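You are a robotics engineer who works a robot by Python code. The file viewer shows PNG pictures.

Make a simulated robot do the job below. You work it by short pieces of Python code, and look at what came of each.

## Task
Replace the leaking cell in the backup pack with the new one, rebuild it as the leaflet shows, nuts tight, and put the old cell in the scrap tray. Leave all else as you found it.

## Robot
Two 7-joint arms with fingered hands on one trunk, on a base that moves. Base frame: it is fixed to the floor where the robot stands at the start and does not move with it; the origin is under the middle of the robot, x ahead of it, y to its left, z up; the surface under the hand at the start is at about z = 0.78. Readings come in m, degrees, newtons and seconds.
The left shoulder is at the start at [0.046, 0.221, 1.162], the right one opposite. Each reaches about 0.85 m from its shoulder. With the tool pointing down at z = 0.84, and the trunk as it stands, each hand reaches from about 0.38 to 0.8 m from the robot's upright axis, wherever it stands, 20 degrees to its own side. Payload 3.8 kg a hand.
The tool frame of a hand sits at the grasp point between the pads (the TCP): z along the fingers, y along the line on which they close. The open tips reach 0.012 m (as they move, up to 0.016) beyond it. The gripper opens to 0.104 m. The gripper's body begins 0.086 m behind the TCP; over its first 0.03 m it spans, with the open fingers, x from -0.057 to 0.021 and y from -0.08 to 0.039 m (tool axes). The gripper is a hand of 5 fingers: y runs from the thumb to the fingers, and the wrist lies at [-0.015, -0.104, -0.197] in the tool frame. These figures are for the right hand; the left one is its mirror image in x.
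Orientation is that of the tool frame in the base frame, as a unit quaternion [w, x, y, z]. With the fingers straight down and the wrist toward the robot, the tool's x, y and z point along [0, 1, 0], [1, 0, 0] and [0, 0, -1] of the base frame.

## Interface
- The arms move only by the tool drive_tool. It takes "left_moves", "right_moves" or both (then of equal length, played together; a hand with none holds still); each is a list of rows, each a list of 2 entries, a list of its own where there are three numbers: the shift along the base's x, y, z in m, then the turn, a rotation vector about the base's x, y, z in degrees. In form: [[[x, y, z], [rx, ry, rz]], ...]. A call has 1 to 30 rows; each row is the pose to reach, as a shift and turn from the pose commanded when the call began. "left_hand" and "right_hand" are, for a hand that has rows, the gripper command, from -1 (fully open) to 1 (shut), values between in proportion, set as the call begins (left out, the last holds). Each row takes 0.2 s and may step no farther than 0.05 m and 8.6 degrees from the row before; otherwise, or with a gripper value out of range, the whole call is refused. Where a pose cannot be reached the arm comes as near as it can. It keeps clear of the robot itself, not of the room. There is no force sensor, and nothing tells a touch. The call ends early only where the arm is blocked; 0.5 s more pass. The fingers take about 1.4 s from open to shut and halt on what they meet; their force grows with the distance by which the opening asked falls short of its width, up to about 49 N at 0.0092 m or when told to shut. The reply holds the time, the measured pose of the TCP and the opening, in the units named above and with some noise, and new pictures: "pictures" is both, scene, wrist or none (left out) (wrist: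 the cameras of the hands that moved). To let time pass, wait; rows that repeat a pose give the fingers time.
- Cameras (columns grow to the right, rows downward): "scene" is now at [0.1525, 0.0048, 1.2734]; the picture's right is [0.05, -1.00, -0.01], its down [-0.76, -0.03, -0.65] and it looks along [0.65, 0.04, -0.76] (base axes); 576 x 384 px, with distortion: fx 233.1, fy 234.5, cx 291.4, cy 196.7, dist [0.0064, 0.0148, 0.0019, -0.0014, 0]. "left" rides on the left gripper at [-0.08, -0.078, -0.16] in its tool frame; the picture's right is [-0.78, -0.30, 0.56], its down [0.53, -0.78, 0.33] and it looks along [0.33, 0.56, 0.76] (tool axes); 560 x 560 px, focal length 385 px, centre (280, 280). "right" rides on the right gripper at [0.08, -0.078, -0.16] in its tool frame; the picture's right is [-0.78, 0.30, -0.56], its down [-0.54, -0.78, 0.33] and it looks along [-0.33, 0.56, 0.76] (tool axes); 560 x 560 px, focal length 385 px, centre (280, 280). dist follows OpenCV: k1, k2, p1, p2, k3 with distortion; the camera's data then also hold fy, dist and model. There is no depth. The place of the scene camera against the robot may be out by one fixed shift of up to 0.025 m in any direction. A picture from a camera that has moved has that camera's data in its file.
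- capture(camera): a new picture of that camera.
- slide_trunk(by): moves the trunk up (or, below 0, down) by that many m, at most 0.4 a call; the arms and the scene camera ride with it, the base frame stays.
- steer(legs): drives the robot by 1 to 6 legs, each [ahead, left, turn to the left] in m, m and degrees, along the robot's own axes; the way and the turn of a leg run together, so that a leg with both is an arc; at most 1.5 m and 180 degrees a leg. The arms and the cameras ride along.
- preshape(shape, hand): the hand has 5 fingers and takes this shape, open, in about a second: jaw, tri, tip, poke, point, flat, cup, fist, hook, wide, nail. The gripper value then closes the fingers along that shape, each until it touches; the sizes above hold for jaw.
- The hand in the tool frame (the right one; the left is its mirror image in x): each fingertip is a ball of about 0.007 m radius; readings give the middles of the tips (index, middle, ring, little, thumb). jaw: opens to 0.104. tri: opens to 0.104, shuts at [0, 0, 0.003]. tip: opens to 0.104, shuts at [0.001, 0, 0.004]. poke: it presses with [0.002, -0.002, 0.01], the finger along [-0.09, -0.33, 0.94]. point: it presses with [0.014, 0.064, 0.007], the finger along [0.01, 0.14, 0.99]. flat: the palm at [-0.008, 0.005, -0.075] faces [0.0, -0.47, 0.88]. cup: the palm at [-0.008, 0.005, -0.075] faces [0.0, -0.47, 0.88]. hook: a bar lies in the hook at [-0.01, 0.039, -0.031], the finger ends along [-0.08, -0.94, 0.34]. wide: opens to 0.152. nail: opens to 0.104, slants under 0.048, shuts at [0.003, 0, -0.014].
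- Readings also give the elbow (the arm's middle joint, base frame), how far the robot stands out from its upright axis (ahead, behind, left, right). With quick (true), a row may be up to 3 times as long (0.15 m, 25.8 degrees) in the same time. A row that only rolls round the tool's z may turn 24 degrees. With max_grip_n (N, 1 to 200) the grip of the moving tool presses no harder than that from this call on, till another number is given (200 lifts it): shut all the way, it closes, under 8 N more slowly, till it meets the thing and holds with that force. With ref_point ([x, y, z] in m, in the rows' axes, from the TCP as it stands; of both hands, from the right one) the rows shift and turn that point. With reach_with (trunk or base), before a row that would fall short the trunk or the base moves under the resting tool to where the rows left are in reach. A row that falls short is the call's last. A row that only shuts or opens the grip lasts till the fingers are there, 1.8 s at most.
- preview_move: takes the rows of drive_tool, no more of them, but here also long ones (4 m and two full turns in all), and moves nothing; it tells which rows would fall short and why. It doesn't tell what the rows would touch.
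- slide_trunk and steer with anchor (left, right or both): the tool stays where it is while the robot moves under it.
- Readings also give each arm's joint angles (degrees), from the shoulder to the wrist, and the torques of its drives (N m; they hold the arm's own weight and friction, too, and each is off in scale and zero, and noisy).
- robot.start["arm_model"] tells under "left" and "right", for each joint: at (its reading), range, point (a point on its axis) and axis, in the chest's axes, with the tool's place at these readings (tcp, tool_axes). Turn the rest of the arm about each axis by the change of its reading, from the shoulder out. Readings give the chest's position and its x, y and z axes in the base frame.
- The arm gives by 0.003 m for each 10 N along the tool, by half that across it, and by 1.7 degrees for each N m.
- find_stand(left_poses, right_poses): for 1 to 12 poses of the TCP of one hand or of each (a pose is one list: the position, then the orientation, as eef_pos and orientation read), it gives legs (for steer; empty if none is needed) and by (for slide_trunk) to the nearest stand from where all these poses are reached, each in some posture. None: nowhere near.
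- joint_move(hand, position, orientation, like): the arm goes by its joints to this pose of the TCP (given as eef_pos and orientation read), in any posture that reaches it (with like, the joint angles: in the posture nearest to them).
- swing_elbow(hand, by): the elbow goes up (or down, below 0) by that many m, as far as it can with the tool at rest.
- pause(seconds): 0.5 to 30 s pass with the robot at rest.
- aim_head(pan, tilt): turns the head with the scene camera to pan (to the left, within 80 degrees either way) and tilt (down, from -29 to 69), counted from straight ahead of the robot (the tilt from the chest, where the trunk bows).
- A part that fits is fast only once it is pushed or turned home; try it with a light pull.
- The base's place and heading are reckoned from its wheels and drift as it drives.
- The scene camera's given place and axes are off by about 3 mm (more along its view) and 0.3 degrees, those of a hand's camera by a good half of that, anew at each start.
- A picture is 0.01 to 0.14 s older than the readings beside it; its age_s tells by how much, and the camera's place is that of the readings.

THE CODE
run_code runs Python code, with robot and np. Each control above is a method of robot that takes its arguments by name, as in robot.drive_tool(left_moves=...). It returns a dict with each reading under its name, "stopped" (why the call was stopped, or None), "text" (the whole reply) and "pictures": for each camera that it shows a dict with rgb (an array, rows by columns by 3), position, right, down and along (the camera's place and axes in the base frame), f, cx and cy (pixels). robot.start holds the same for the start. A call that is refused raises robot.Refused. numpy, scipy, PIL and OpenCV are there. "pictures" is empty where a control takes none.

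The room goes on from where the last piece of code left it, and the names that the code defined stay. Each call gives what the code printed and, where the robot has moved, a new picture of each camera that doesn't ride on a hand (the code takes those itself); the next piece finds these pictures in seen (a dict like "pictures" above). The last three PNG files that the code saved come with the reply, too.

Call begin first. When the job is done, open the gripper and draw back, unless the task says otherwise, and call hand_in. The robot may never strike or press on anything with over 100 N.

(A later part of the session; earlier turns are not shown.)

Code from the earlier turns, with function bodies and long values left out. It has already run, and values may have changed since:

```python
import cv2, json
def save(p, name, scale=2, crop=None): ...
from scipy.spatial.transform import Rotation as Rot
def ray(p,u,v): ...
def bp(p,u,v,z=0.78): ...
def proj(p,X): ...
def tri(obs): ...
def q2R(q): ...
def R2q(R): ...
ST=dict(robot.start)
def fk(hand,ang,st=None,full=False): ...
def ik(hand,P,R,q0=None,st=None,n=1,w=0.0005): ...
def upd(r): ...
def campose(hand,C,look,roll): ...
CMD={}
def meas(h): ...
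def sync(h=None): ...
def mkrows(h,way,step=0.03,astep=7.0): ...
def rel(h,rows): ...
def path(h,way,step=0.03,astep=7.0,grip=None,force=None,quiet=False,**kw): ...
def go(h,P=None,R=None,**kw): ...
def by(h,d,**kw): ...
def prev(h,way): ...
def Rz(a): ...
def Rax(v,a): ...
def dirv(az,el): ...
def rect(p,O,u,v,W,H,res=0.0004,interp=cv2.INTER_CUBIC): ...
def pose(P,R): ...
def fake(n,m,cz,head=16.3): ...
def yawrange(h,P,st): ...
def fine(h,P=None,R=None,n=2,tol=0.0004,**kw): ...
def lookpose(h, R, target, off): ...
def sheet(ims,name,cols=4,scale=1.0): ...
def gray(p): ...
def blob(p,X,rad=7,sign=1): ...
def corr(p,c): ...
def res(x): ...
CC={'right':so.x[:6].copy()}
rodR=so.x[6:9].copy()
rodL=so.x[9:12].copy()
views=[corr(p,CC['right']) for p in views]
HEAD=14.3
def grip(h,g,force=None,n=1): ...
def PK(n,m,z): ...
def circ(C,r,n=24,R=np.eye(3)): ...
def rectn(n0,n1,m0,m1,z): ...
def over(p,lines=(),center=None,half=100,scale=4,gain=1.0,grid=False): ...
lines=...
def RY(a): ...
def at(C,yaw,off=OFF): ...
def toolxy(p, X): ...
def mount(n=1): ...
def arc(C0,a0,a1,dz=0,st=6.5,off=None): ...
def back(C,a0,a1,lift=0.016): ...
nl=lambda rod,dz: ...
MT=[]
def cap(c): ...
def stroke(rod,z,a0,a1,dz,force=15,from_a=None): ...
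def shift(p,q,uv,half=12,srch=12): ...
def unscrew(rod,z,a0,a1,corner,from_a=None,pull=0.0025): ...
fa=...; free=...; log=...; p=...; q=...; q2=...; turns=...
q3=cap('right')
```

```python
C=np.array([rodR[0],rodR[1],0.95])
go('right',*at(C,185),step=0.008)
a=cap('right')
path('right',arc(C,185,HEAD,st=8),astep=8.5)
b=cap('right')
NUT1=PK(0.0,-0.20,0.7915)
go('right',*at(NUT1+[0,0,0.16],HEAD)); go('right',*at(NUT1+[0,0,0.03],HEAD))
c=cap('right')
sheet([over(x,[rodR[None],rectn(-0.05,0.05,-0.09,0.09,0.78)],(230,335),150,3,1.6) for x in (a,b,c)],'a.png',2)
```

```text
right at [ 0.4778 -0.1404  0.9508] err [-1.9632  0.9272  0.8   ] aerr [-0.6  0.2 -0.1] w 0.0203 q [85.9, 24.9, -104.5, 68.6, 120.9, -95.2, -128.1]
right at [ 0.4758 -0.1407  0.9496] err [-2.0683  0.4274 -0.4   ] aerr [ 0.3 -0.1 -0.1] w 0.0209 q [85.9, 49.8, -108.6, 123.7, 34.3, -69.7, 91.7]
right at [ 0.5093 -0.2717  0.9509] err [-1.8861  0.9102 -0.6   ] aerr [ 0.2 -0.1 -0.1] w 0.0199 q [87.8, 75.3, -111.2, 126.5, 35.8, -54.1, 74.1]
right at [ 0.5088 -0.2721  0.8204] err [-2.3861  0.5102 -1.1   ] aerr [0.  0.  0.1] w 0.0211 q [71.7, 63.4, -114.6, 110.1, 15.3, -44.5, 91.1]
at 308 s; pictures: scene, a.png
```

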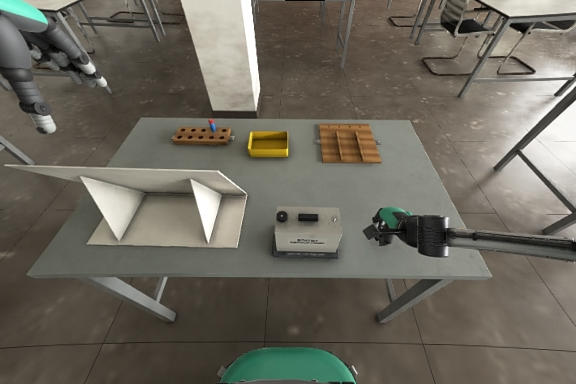

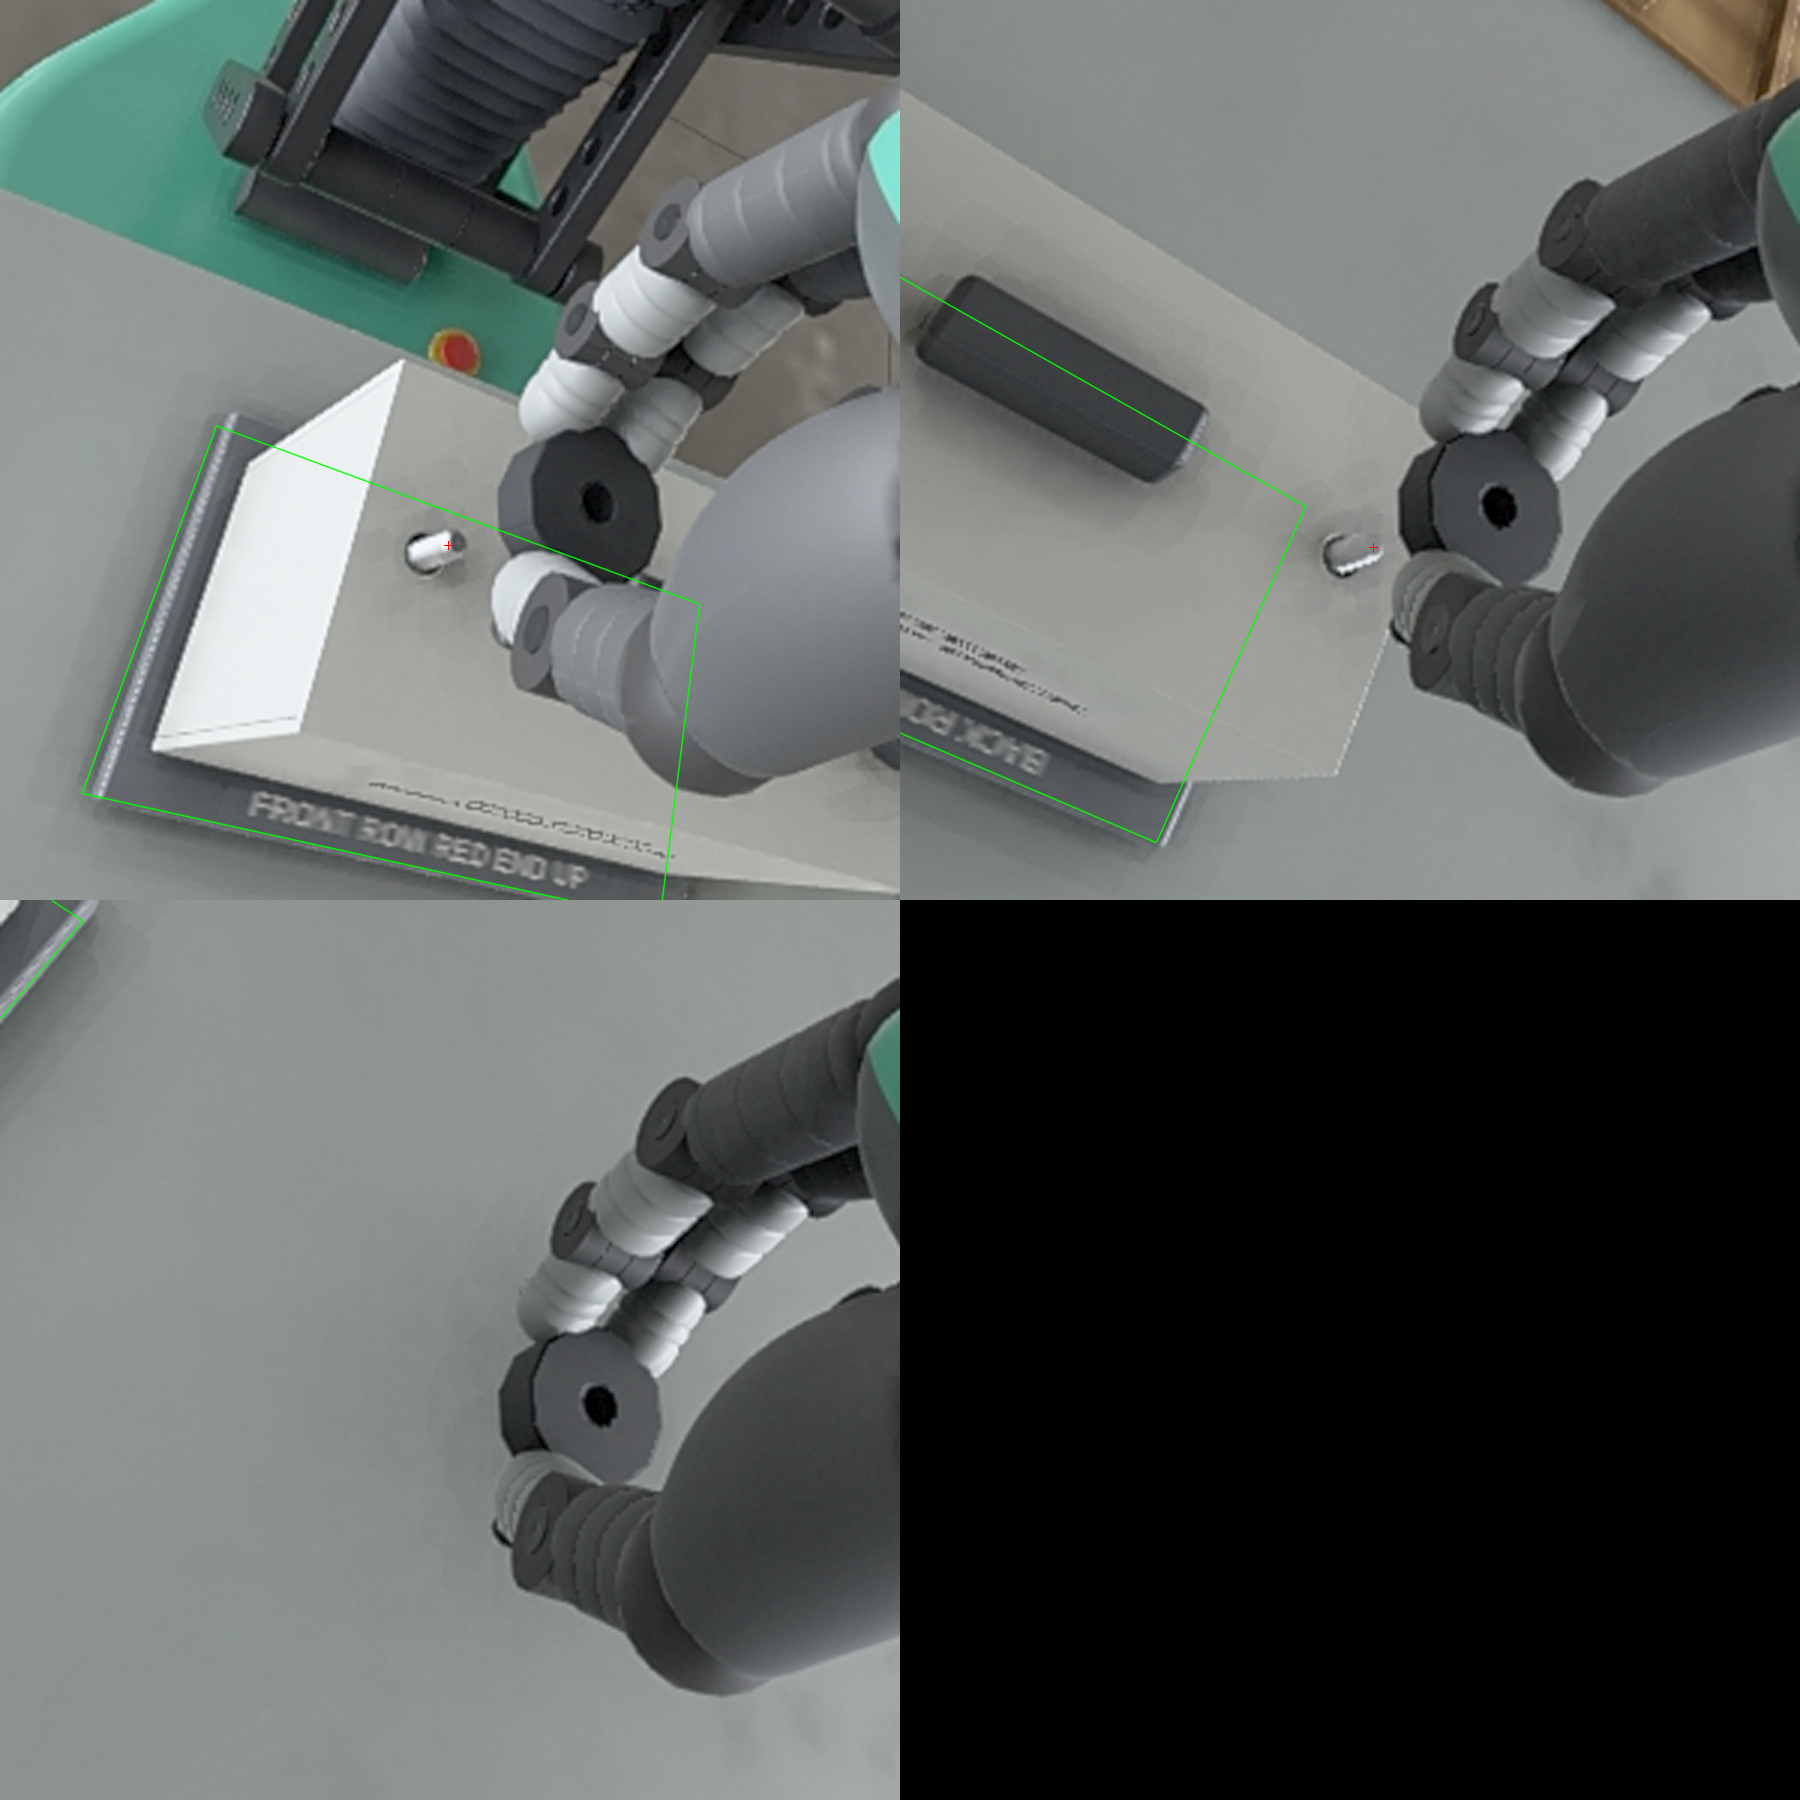

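```python
TC_p=np.mean([m[0] for m in MT],0); TC_R=Rot.from_matrix([m[1] for m in MT]).mean().as_matrix(); print(TC_p,len(MT))
TCAM=dict(position=TC_p,right=TC_R[:,0],down=TC_R[:,1],along=TC_R[:,2],f=384.9,cx=280.,cy=280.)
for z in (-0.001,0,0.001): print(bp(TCAM,279.3,352.7,z))
def adj(h,d): CMD[h]=(CMD[h][0]+np.array(d),CMD[h][1])
adj('right',[-0.0016,0.001,-0.0005])
ims=[c]
for z in (0.797,0.794,0.792,0.7905):
    go('right',*at([NUT1[0],NUT1[1],z],HEAD),step=0.008); ims.append(cap('right')); print(shift(ims[-2],ims[-1],(279,352),18)[0],ST['right_joint torques'],ST['right_fingertips'][0])
sheet([over(x,[],(275,350),60,4,1.6) for x in ims],'a.png',3)
```

```text
[ 0.0804 -0.0769 -0.1605] 25
[-0.0032  0.0018 -0.001 ]
[-0.0037  0.0023  0.    ]
[-0.0042  0.0028  0.001 ]
right at [ 0.5108 -0.2723  0.795 ] err [-0.3861  0.3102 -2.    ] aerr [0.  0.  0.1] w 0.0212 q [70.2, 60.6, -116.2, 106.1, 12.3, -42.6, 94.8]
[0.1548 0.0152] [10.96, 3.87, 6.65, 1.79, -0.46, -0.12, 0.02] [0.0097, 0.0143, 0.0035]
right at [ 0.5115 -0.2715  0.7949] err [0.3139 1.1102 0.9   ] aerr [0.  0.  0.1] w 0.0203 q [69.8, 60.3, -116.1, 105.7, 12.0, -42.5, 95.2]
[-0.7063 -0.1428] [10.51, 3.17, 6.68, 1.38, -0.48, -0.03, 0.03] [0.0094, 0.0148, 0.0027]
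right at [ 0.5111 -0.273   0.7934] err [-0.0861 -0.3898  1.4   ] aerr [-0.1 -0.1  0.1] w 0.0198 q [69.6, 60.4, -116.0, 105.6, 11.7, -42.5, 95.3]
[ 0.7849 -0.2233] [9.61, 3.51, 5.63, 1.64, -0.34, -0.1, 0.01] [0.0084, 0.0145, 0.0041]
right at [ 0.5109 -0.2717  0.7915] err [-0.2861  0.9102  1.    ] aerr [ 0.2 -0.1 -0. ] w 0.0209 q [69.4, 60.2, -115.9, 105.3, 11.4, -42.4, 95.5]
[ 0.9408 -0.2566] [8.18, 3.2, 4.73, 1.08, -0.19, -0.04, -0.02] [0.009, 0.0141, 0.0027]
at 311 s; pictures: scene, a.png
```

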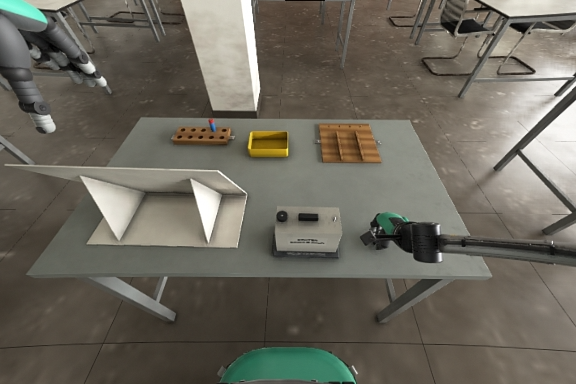

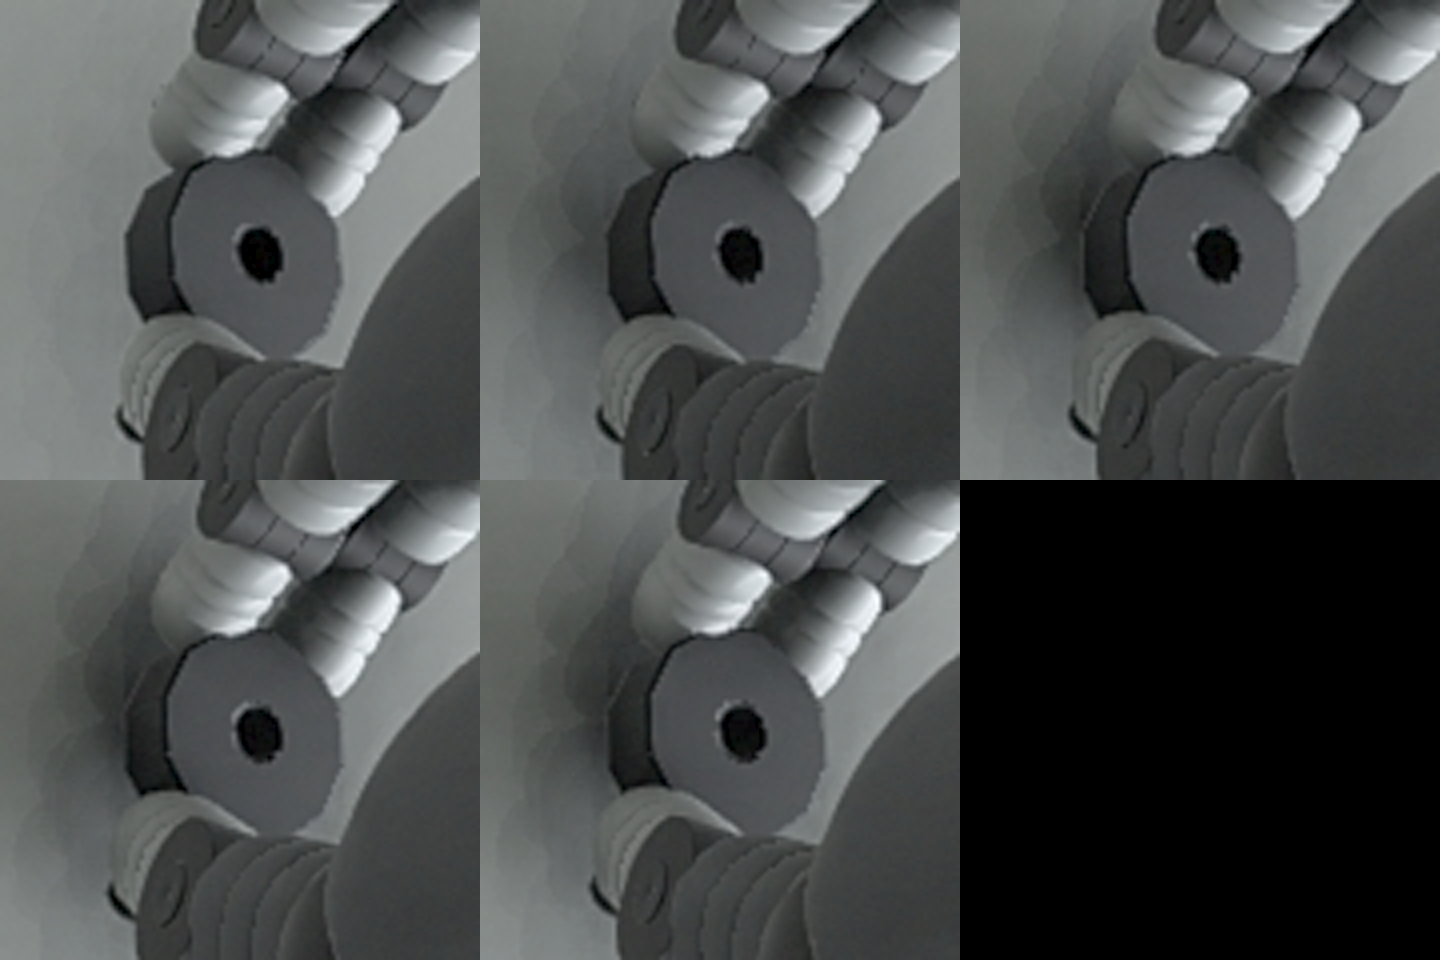

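```python
go('right',*at([NUT1[0],NUT1[1],0.7925],HEAD))
grip('right',0.2,n=2); a=cap('right'); NUT1[2]=0.7925
go('right',*at(NUT1+[0,0,0.03],HEAD),step=0.01); b=cap('right')
go('right',*at(NUT1+[0,0,0.16],HEAD))
C=np.array([rodL[0],rodL[1],0.95])
go('right',*at(C,15)); c=cap('right')
for a1 in (100,180):
    path('right',arc(C,np.array({100:15,180:100}[a1]),a1,st=8),astep=8.5); print(ST['right_elbow'])
path('right',arc(C,180,15,st=8),astep=8.5)
sheet([over(x,nl(rodL,0),(275,350),100,4,1.6) for x in (a,b,c)],'a.png',2)
```

```text
right at [ 0.5122 -0.2725  0.7935] err [1.0139 0.1102 1.    ] aerr [ 0.2  0.  -0. ] w 0.0209 q [69.5, 60.4, -115.9, 105.5, 11.7, -42.4, 95.2]
right at [ 0.5097 -0.2718  0.8233] err [-1.4861  0.8102  0.8   ] aerr [0.2 0.  0.1] w 0.0422 q [72.6, 63.7, -115.2, 110.5, 15.8, -44.5, 90.9]
right at [ 0.5109 -0.2727  0.9528] err [-0.2861 -0.0898  0.3   ] aerr [ 0.1 -0.1  0.1] w 0.0428 q [86.8, 75.4, -109.9, 126.3, 36.2, -54.4, 73.5]
right at [ 0.4459 -0.0153  0.9492] err [ 0.1223  0.6647 -0.8   ] aerr [ 0.2  0.  -0.3] w 0.0428 q [82.5, 24.7, -103.9, 110.0, 37.9, -78.7, 97.7]
right at [ 0.4466 -0.0161  0.9511] err [0.2099 0.4805 1.1   ] aerr [ 0.   0.  -0.4] w 0.0428 q [88.3, 33.2, -108.3, 95.6, 105.3, -36.7, -32.8]
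[0.3936, -0.4145, 1.2605]
right at [ 0.4479 -0.0163  0.9496] err [ 0.3564 -0.0941 -0.4   ] aerr [-0.3  0.2 -0.2] w 0.0429 q [81.5, 5.3, -98.3, 52.0, 120.3, -94.4, -118.7]
[0.3873, -0.2723, 1.2259]
right at [ 0.4466 -0.0144  0.9516] err [0.7586 1.03   1.6   ] aerr [0.5 0.1 0.1] w 0.0429 q [86.9, 24.0, -107.9, 110.4, 40.2, -76.1, 100.5]
at 328 s; pictures: scene, a.png
```

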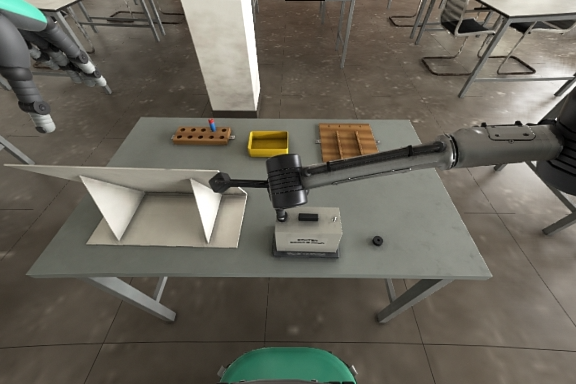

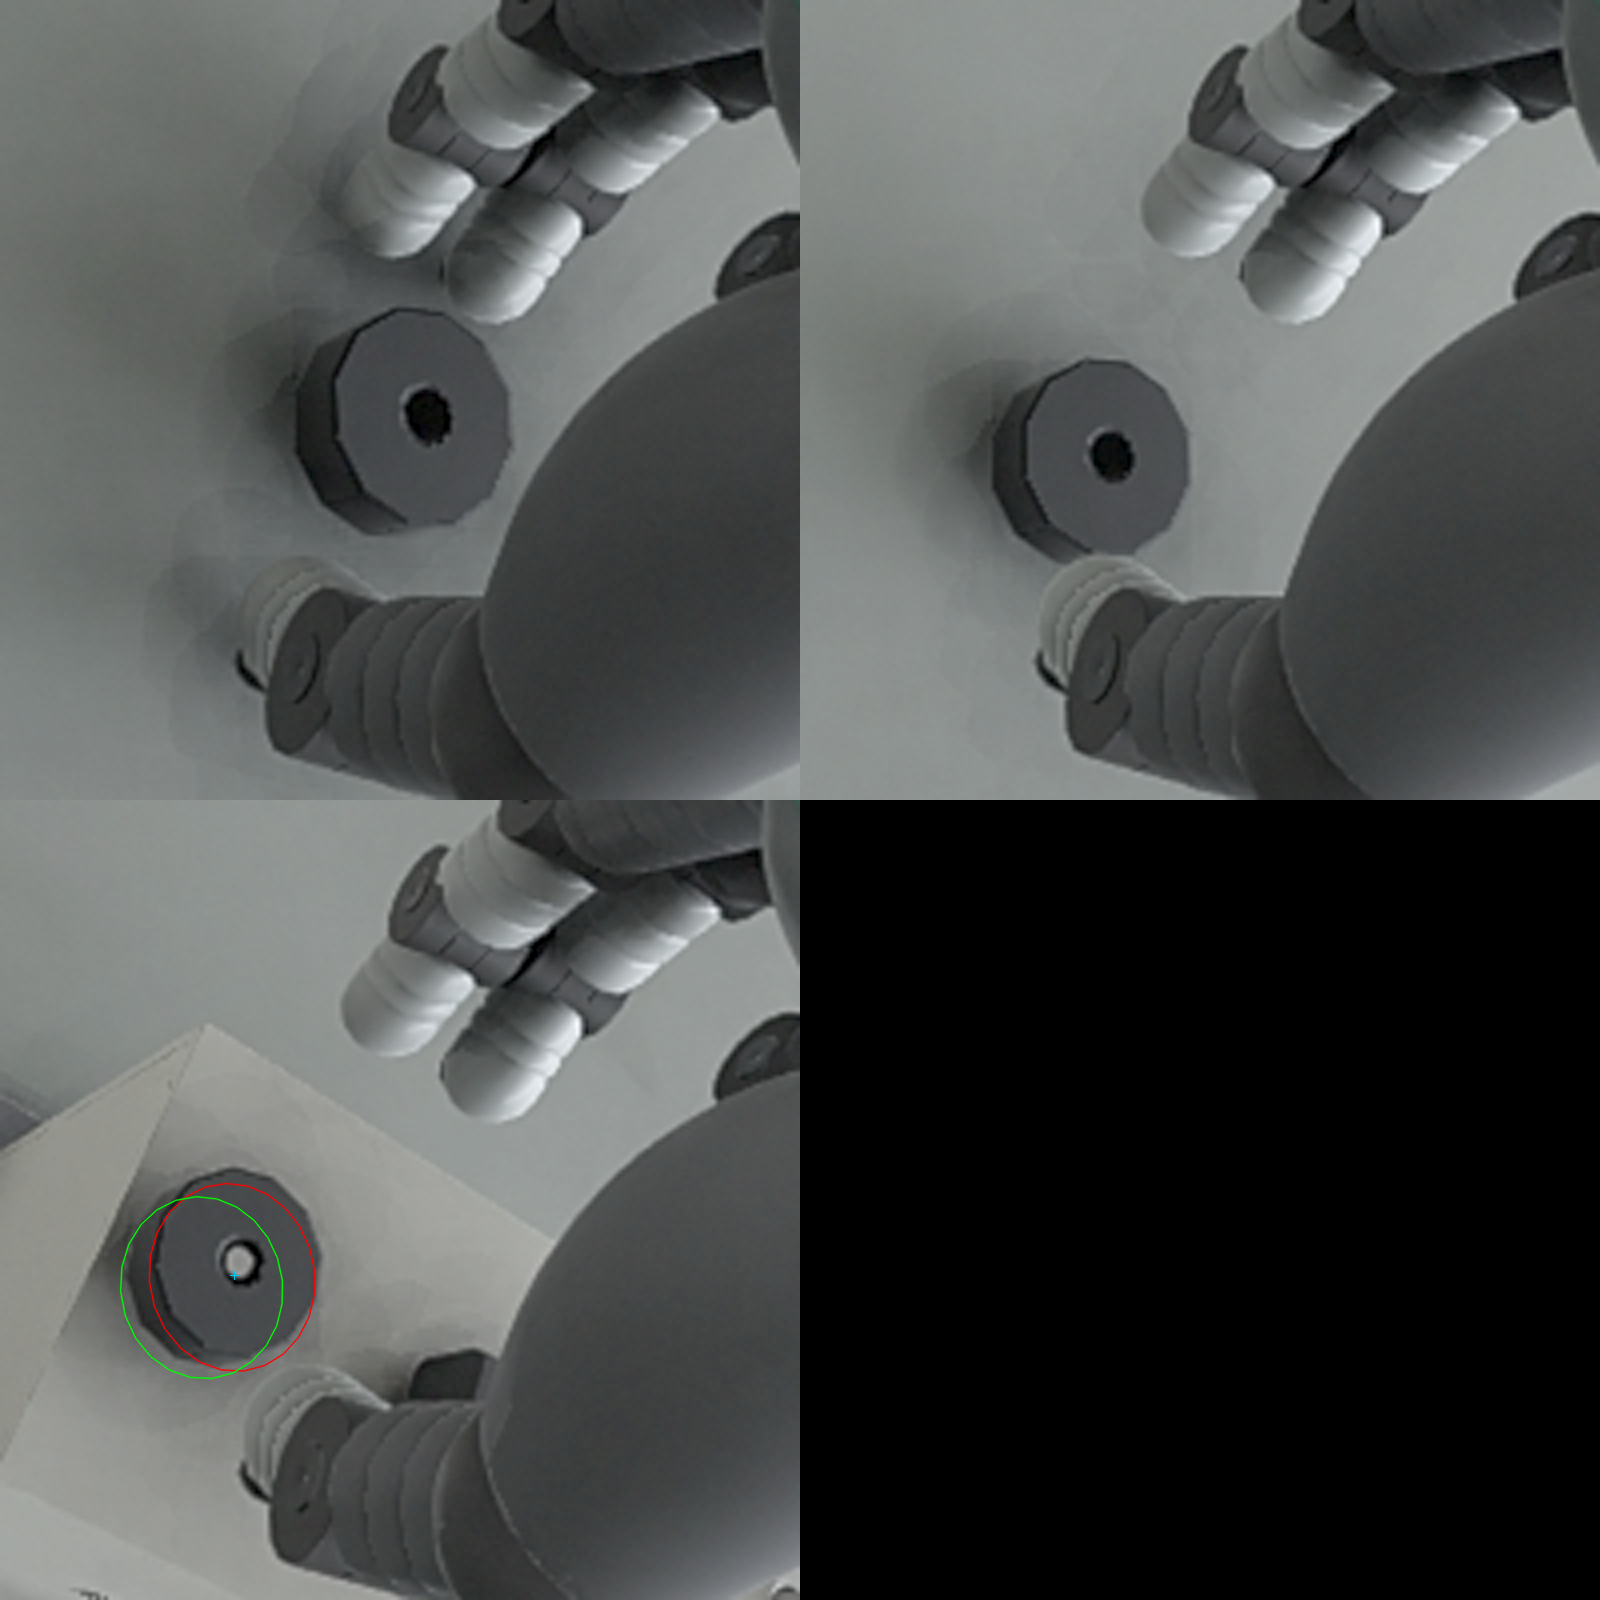

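```python
C=np.array([rodL[0],rodL[1],0.9072])
go('right',*at(C,15),step=0.012); p=cap('right'); b=blob(p,rodL); print(b,bp(TCAM,*b,0.0003),bp(p,*b,0.907))
sheet([over(p,nl(rodL,0),(275,350),100,4,1.6)],'a.png',1)
```

```text
right at [ 0.4448 -0.0144  0.9072] err [-0.9777  1.5647  0.    ] aerr [0.4 0.1 0.3] w 0.0429 q [83.1, 22.2, -111.2, 106.5, 35.5, -72.9, 102.7]
(np.float64(271.6627140974967), np.float64(350.71599627993487)) [0.0006 0.0012 0.0003] [ 0.4474 -0.0144  0.907 ]
at 330 s; pictures: scene, a.png
```

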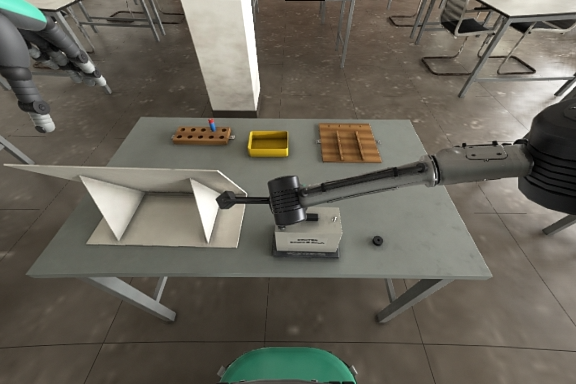

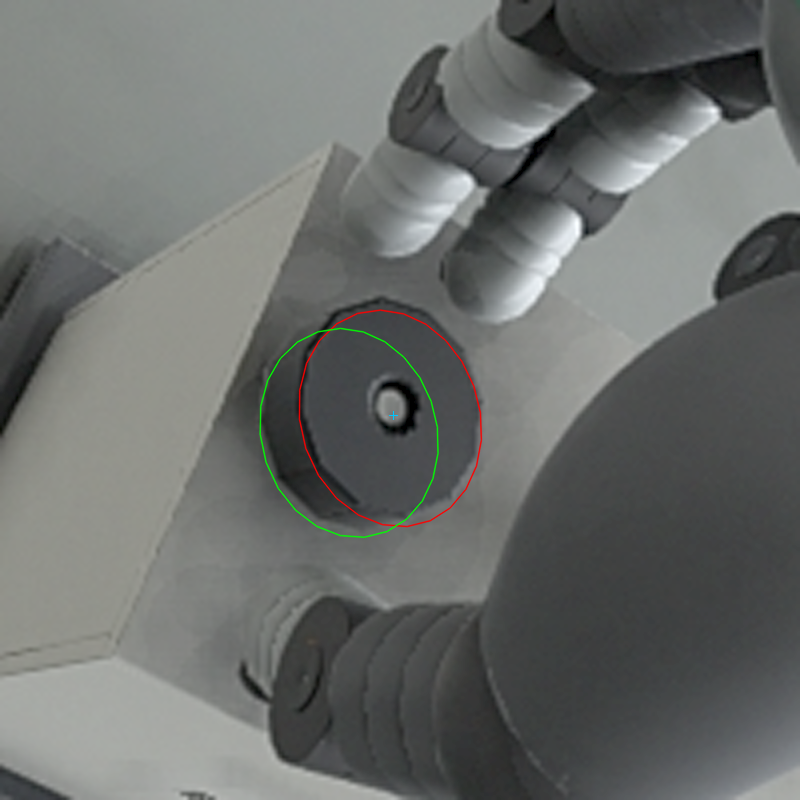

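```python
OFF=np.array([-0.0015,0.001,0]); rodL=np.array([0.4471,-0.0150,0.907])
turnsL=0; log=[]
go('right',*at([rodL[0],rodL[1],0.9072],15))
for i in range(8):
    a,b=stroke(rodL,0.9072+0.001*turnsL,15,180,0.00046,force=30 if i==0 else 15,from_a=None if i==0 else 180); turnsL+=165/360; log+=[a,b]
    print(turnsL,ST['right_joint torques'])
    if i==0:
        sheet([over(q,lines[:1],(230,335),150,3,1.6) for q in (a,b)],'b.png',2)
        sc=shift(views[0],views[0],(200,300))
sheet([over(q,[],(270,335),75,3,1.6) for q in log],'a.png',4)
```

```text
right at [ 0.4445 -0.0145  0.9074] err [-1.6341  0.7588  0.2   ] aerr [0.4 0.1 0.3] w 0.0429 q [83.1, 22.2, -111.2, 106.5, 35.5, -72.9, 102.7]
right at [ 0.447  -0.0117  0.9075] err [-1.1   4.8  -0.16] aerr [ 0.4  0.4 -0.2] w 0.0137 q [78.3, 2.0, -102.1, 45.5, 121.3, -91.3, -123.9]
0.4583333333333333 [19.41, -2.27, 5.78, 0.44, 0.52, -0.34, 0.0]
right at [ 0.4463 -0.0157  0.9085] err [ 0.1659 -0.4412  0.8417] aerr [0.  0.  0.1] w 0.043 q [79.8, 22.8, -108.0, 106.0, 33.9, -74.8, 100.1]
right at [ 0.4468 -0.0164  0.908 ] err [-1.3     0.1    -0.1183] aerr [ 0.2  0.3 -0.2] w 0.0193 q [79.0, 2.3, -103.2, 46.2, 122.3, -91.2, -123.7]
0.9166666666666666 [19.4, -1.34, 5.73, 0.39, 0.5, -0.35, 0.0]
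right at [ 0.4459 -0.0159  0.9074] err [-0.2341 -0.6412 -0.7167] aerr [0.2 0.1 0.1] w 0.0416 q [78.9, 23.4, -107.0, 105.9, 33.5, -74.7, 99.3]
right at [ 0.4457 -0.0154  0.9086] err [-2.4     1.1     0.0233] aerr [0.1 0.2 0.2] w 0.0183 q [78.0, 2.1, -101.8, 45.6, 120.7, -91.7, -123.9]
1.375 [19.54, -2.14, 5.72, 0.53, 0.49, -0.33, 0.02]
right at [ 0.446  -0.0146  0.9096] err [-0.1341  0.6588  1.025 ] aerr [0.2 0.  0.1] w 0.0419 q [79.6, 23.0, -107.6, 105.9, 33.8, -74.7, 99.8]
right at [ 0.4466 -0.0168  0.9084] err [-1.5   -0.3   -0.635] aerr [-0.2  0.4  0.2] w 0.0178 q [78.1, 2.1, -101.2, 45.5, 120.3, -92.4, -123.7]
1.8333333333333333 [19.21, -1.3, 5.68, 0.56, 0.52, -0.35, 0.0]
right at [ 0.4462 -0.0141  0.9081] err [ 0.0659  1.1588 -0.9333] aerr [ 0.2  0.1 -0. ] w 0.0429 q [79.8, 23.1, -107.5, 106.2, 34.1, -74.8, 99.9]
right at [ 0.447  -0.016   0.9096] err [-1.1     0.5     0.1067] aerr [-0.2  0.3 -0.1] w 0.0189 q [77.5, 2.2, -100.6, 45.2, 119.5, -92.3, -123.6]
2.2916666666666665 [19.21, -1.92, 5.73, 0.6, 0.53, -0.34, 0.01]
right at [ 0.4457 -0.0137  0.9092] err [-0.4341  1.5588 -0.2917] aerr [0.1 0.1 0.1] w 0.0409 q [79.8, 23.0, -107.3, 106.2, 34.0, -75.3, 99.6]
right at [ 0.447  -0.0167  0.9104] err [-1.1    -0.2     0.4483] aerr [0.2 0.2 0. ] w 0.0197 q [78.2, 2.5, -101.0, 46.2, 120.2, -92.1, -123.2]
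2.75 [19.36, -1.4, 5.88, 0.5, 0.52, -0.31, -0.01]
right at [ 0.4455 -0.0147  0.9111] err [-0.6341  0.5588  1.15  ] aerr [ 0.  -0.2  0.1] w 0.0416 q [79.8, 22.9, -107.5, 106.1, 34.0, -75.2, 99.8]
right at [ 0.4468 -0.017   0.9106] err [-1.3  -0.5   0.19] aerr [0.2 0.5 0.3] w 0.0166 q [78.1, 2.3, -101.2, 45.9, 120.4, -92.2, -123.7]
3.2083333333333335 [19.27, -1.28, 5.81, 0.52, 0.52, -0.34, 0.0]
right at [ 0.4453 -0.0138  0.9115] err [-0.8341  1.4588  1.0917] aerr [ 0.3  0.  -0. ] w 0.0412 q [80.0, 23.3, -107.3, 106.7, 34.2, -75.1, 99.9]
right at [ 0.447  -0.0138  0.9112] err [-1.1     2.7     0.3317] aerr [0.  0.3 0.2] w 0.0208 q [78.0, 2.5, -100.5, 46.2, 119.7, -92.4, -123.3]
3.666666666666667 [19.26, -1.81, 5.81, 0.56, 0.51, -0.33, 0.0]
at 446 s; pictures: scene, b.png, a.png
```

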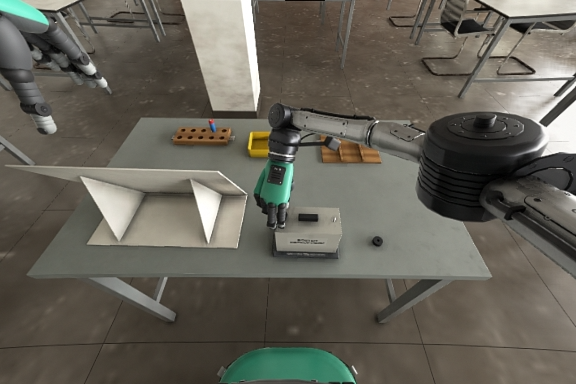

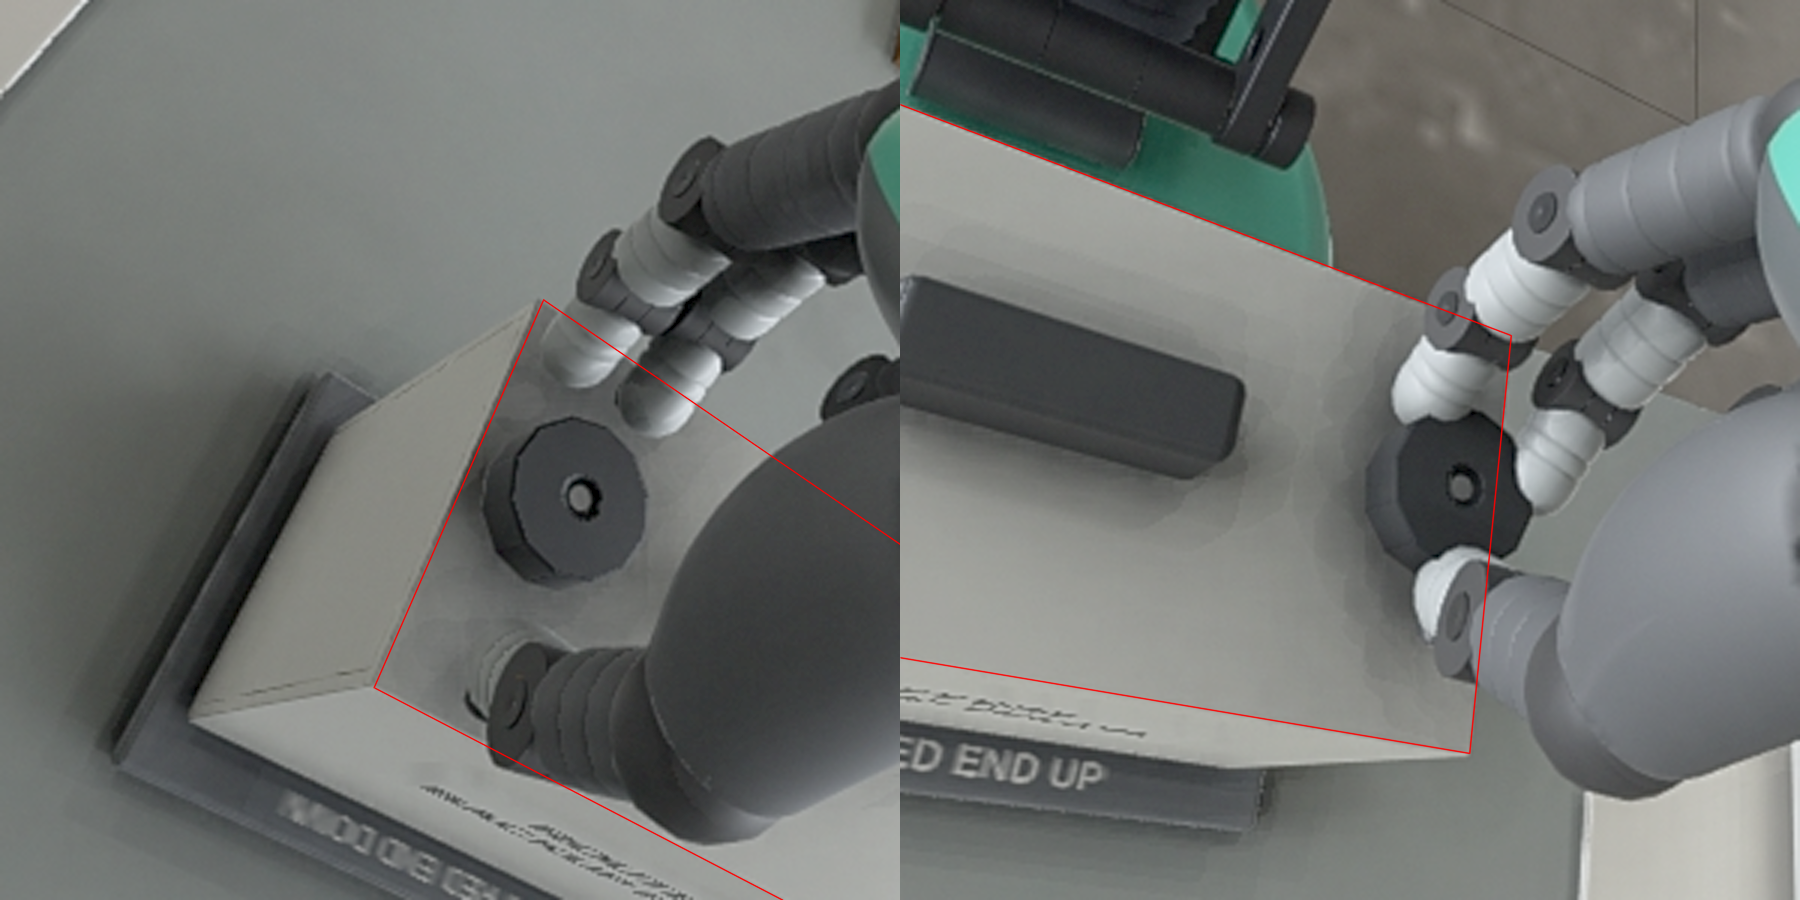

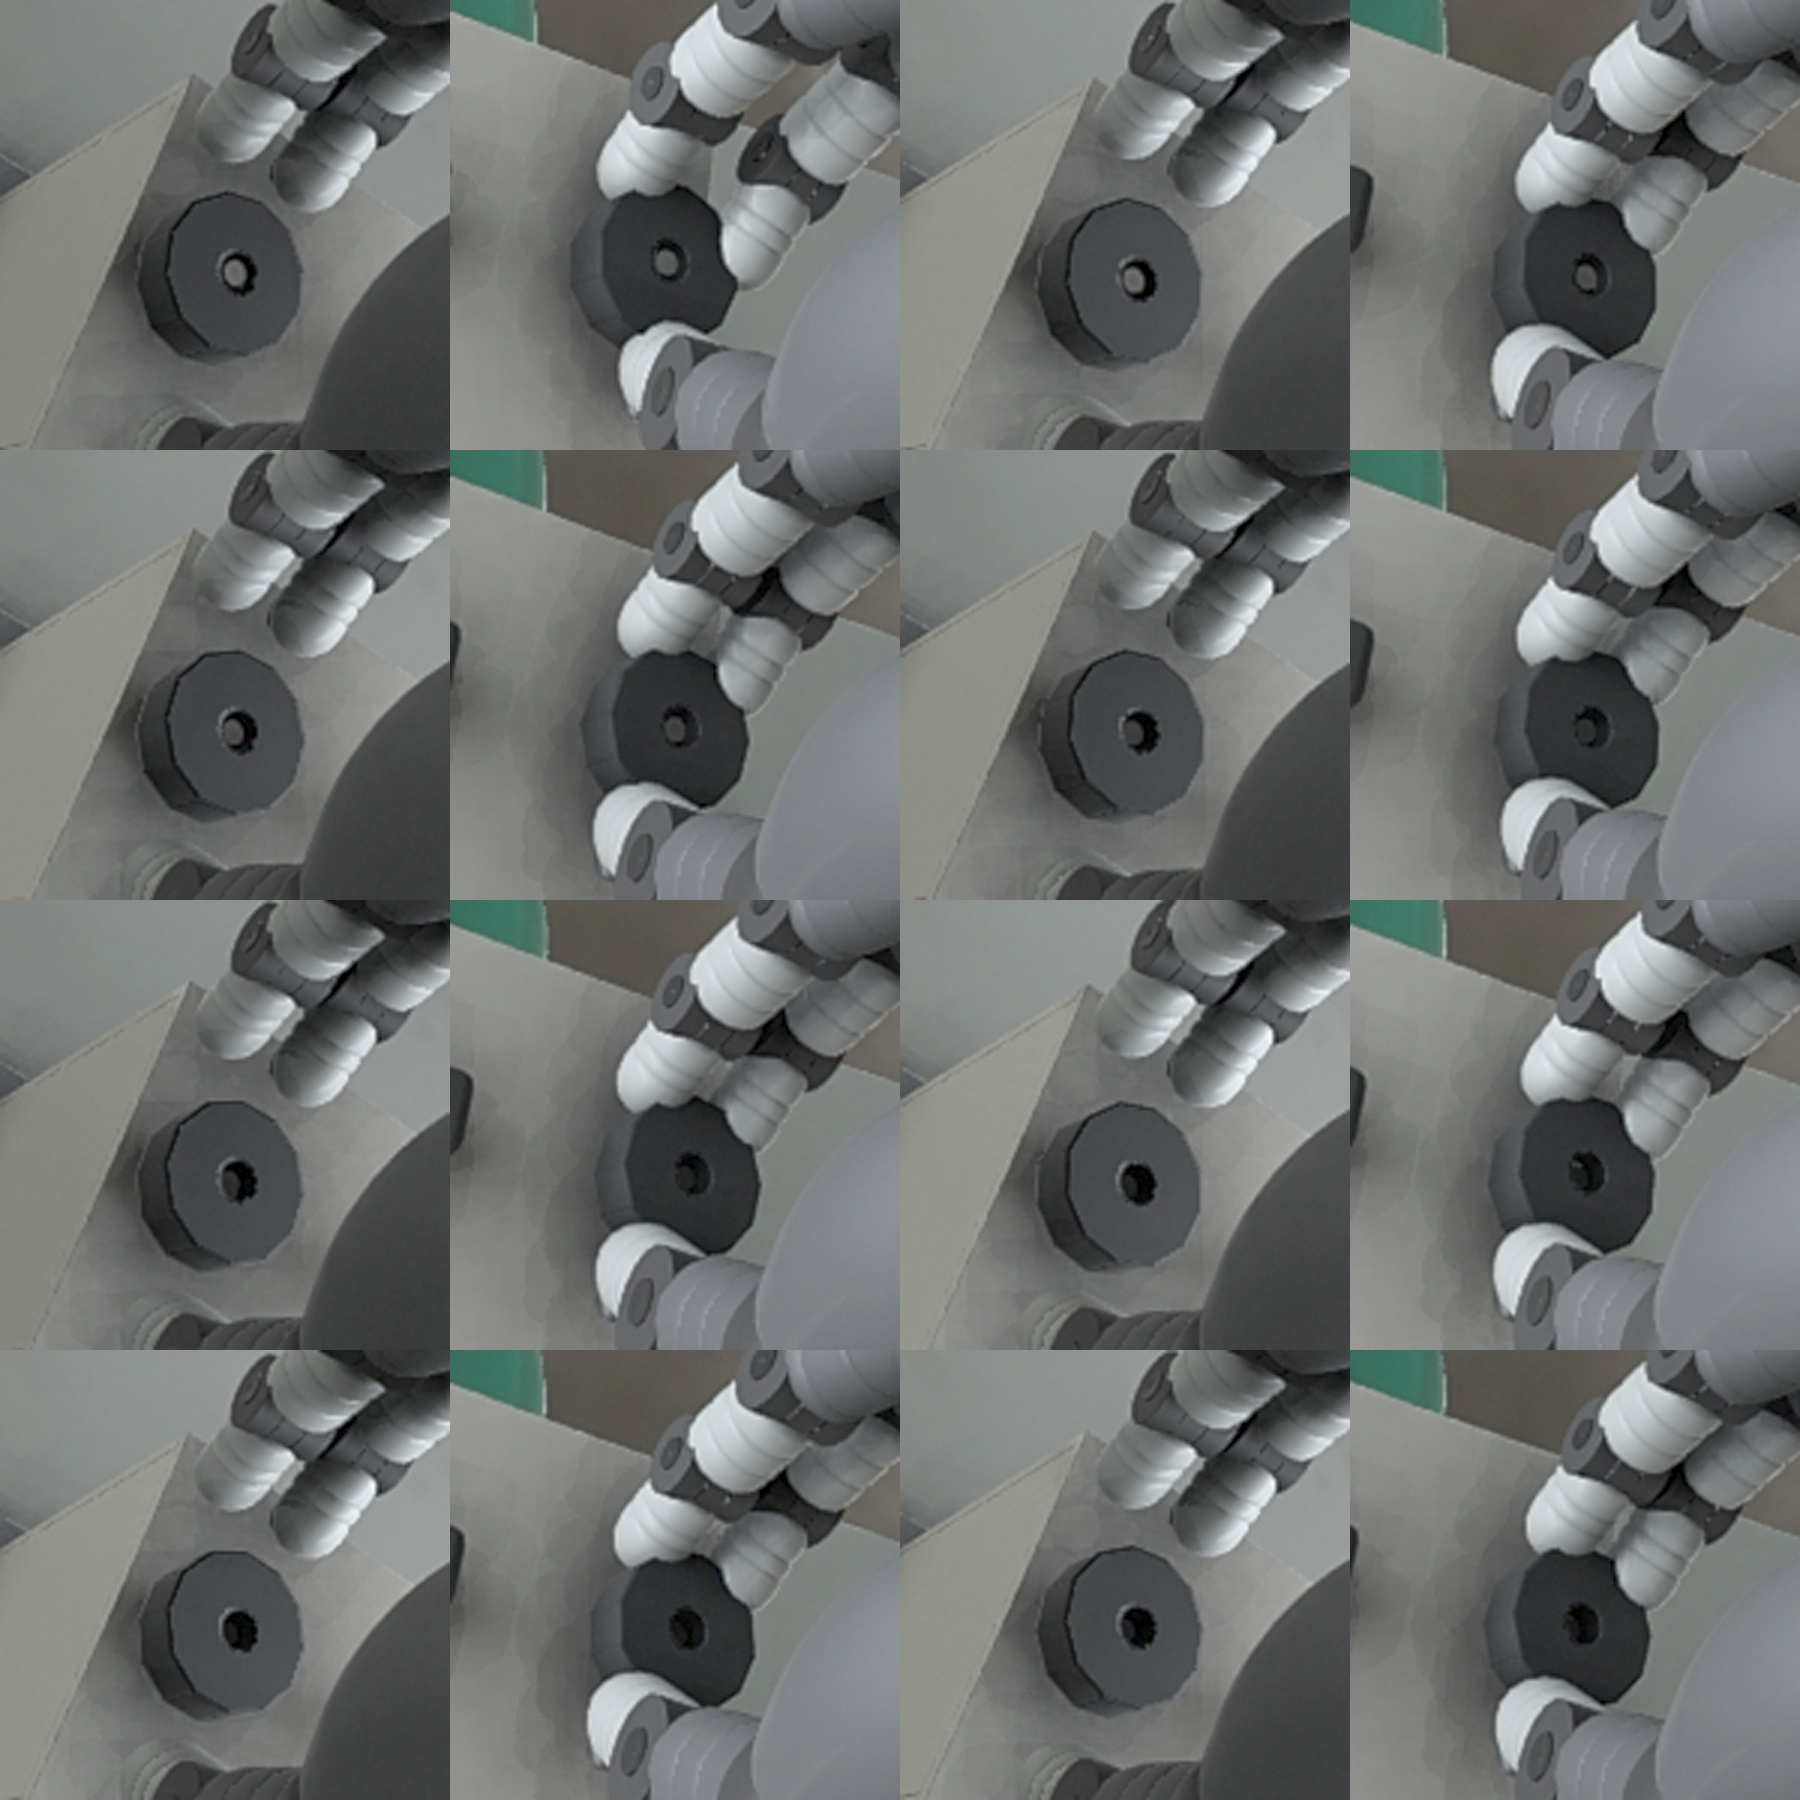

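```python
log=[]
for i in range(4):
    free,p,q,q2=unscrew(rodL,0.9072+0.001*turnsL,15,180,PK(-0.006,0.025,0.906),from_a=180,pull=0.0035); turnsL+=165/360; log+= [p,q,q2]
    print(turnsL,ST['right_joint torques'])
    if free: break
print(turnsL,free)
sheet([over(q,[],(250,335),75,3,1.6) for q in log],'a.png',3)
```

```text
right at [ 0.4456 -0.0146  0.9116] err [-0.5341  0.6588  0.7333] aerr [ 0.3 -0.  -0. ] w 0.0401 q [79.9, 23.2, -107.3, 106.6, 34.1, -75.2, 99.9]
z 0.9109 w 0.017 corner [-1.2 -0.9] 1.0 nut [-0.8 -0.5] 0.97 rel 0.59
4.125 [19.32, -1.51, 5.78, 0.58, 0.53, -0.35, 0.01]
right at [ 0.4464 -0.0142  0.9111] err [ 0.2659  1.0588 -0.225 ] aerr [ 0.  -0.2  0.1] w 0.0423 q [79.8, 22.9, -107.3, 106.1, 34.1, -75.2, 99.6]
z 0.9113 w 0.0033 corner [-0.5  1.8] 0.99 nut [0.1 1.2] 0.99 rel 0.86
4.583333333333333 [19.06, -1.15, 5.85, 0.64, 0.54, -0.33, 0.02]
right at [ 0.4483 -0.0133  0.9127] err [2.1659 1.9588 0.9167] aerr [ 0.3  0.  -0.1] w 0.0425 q [80.6, 23.1, -107.5, 106.5, 34.7, -75.1, 99.9]
z 0.9118 w 0.0128 corner [ 7.7 -1.9] 0.81 nut [ 0.4 -0.4] 0.92 rel 7.47
5.041666666666666 [18.51, -1.35, 4.66, -0.03, -0.05, 0.03, -0.04]
5.041666666666666 True
at 496 s; pictures: scene, a.png
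```

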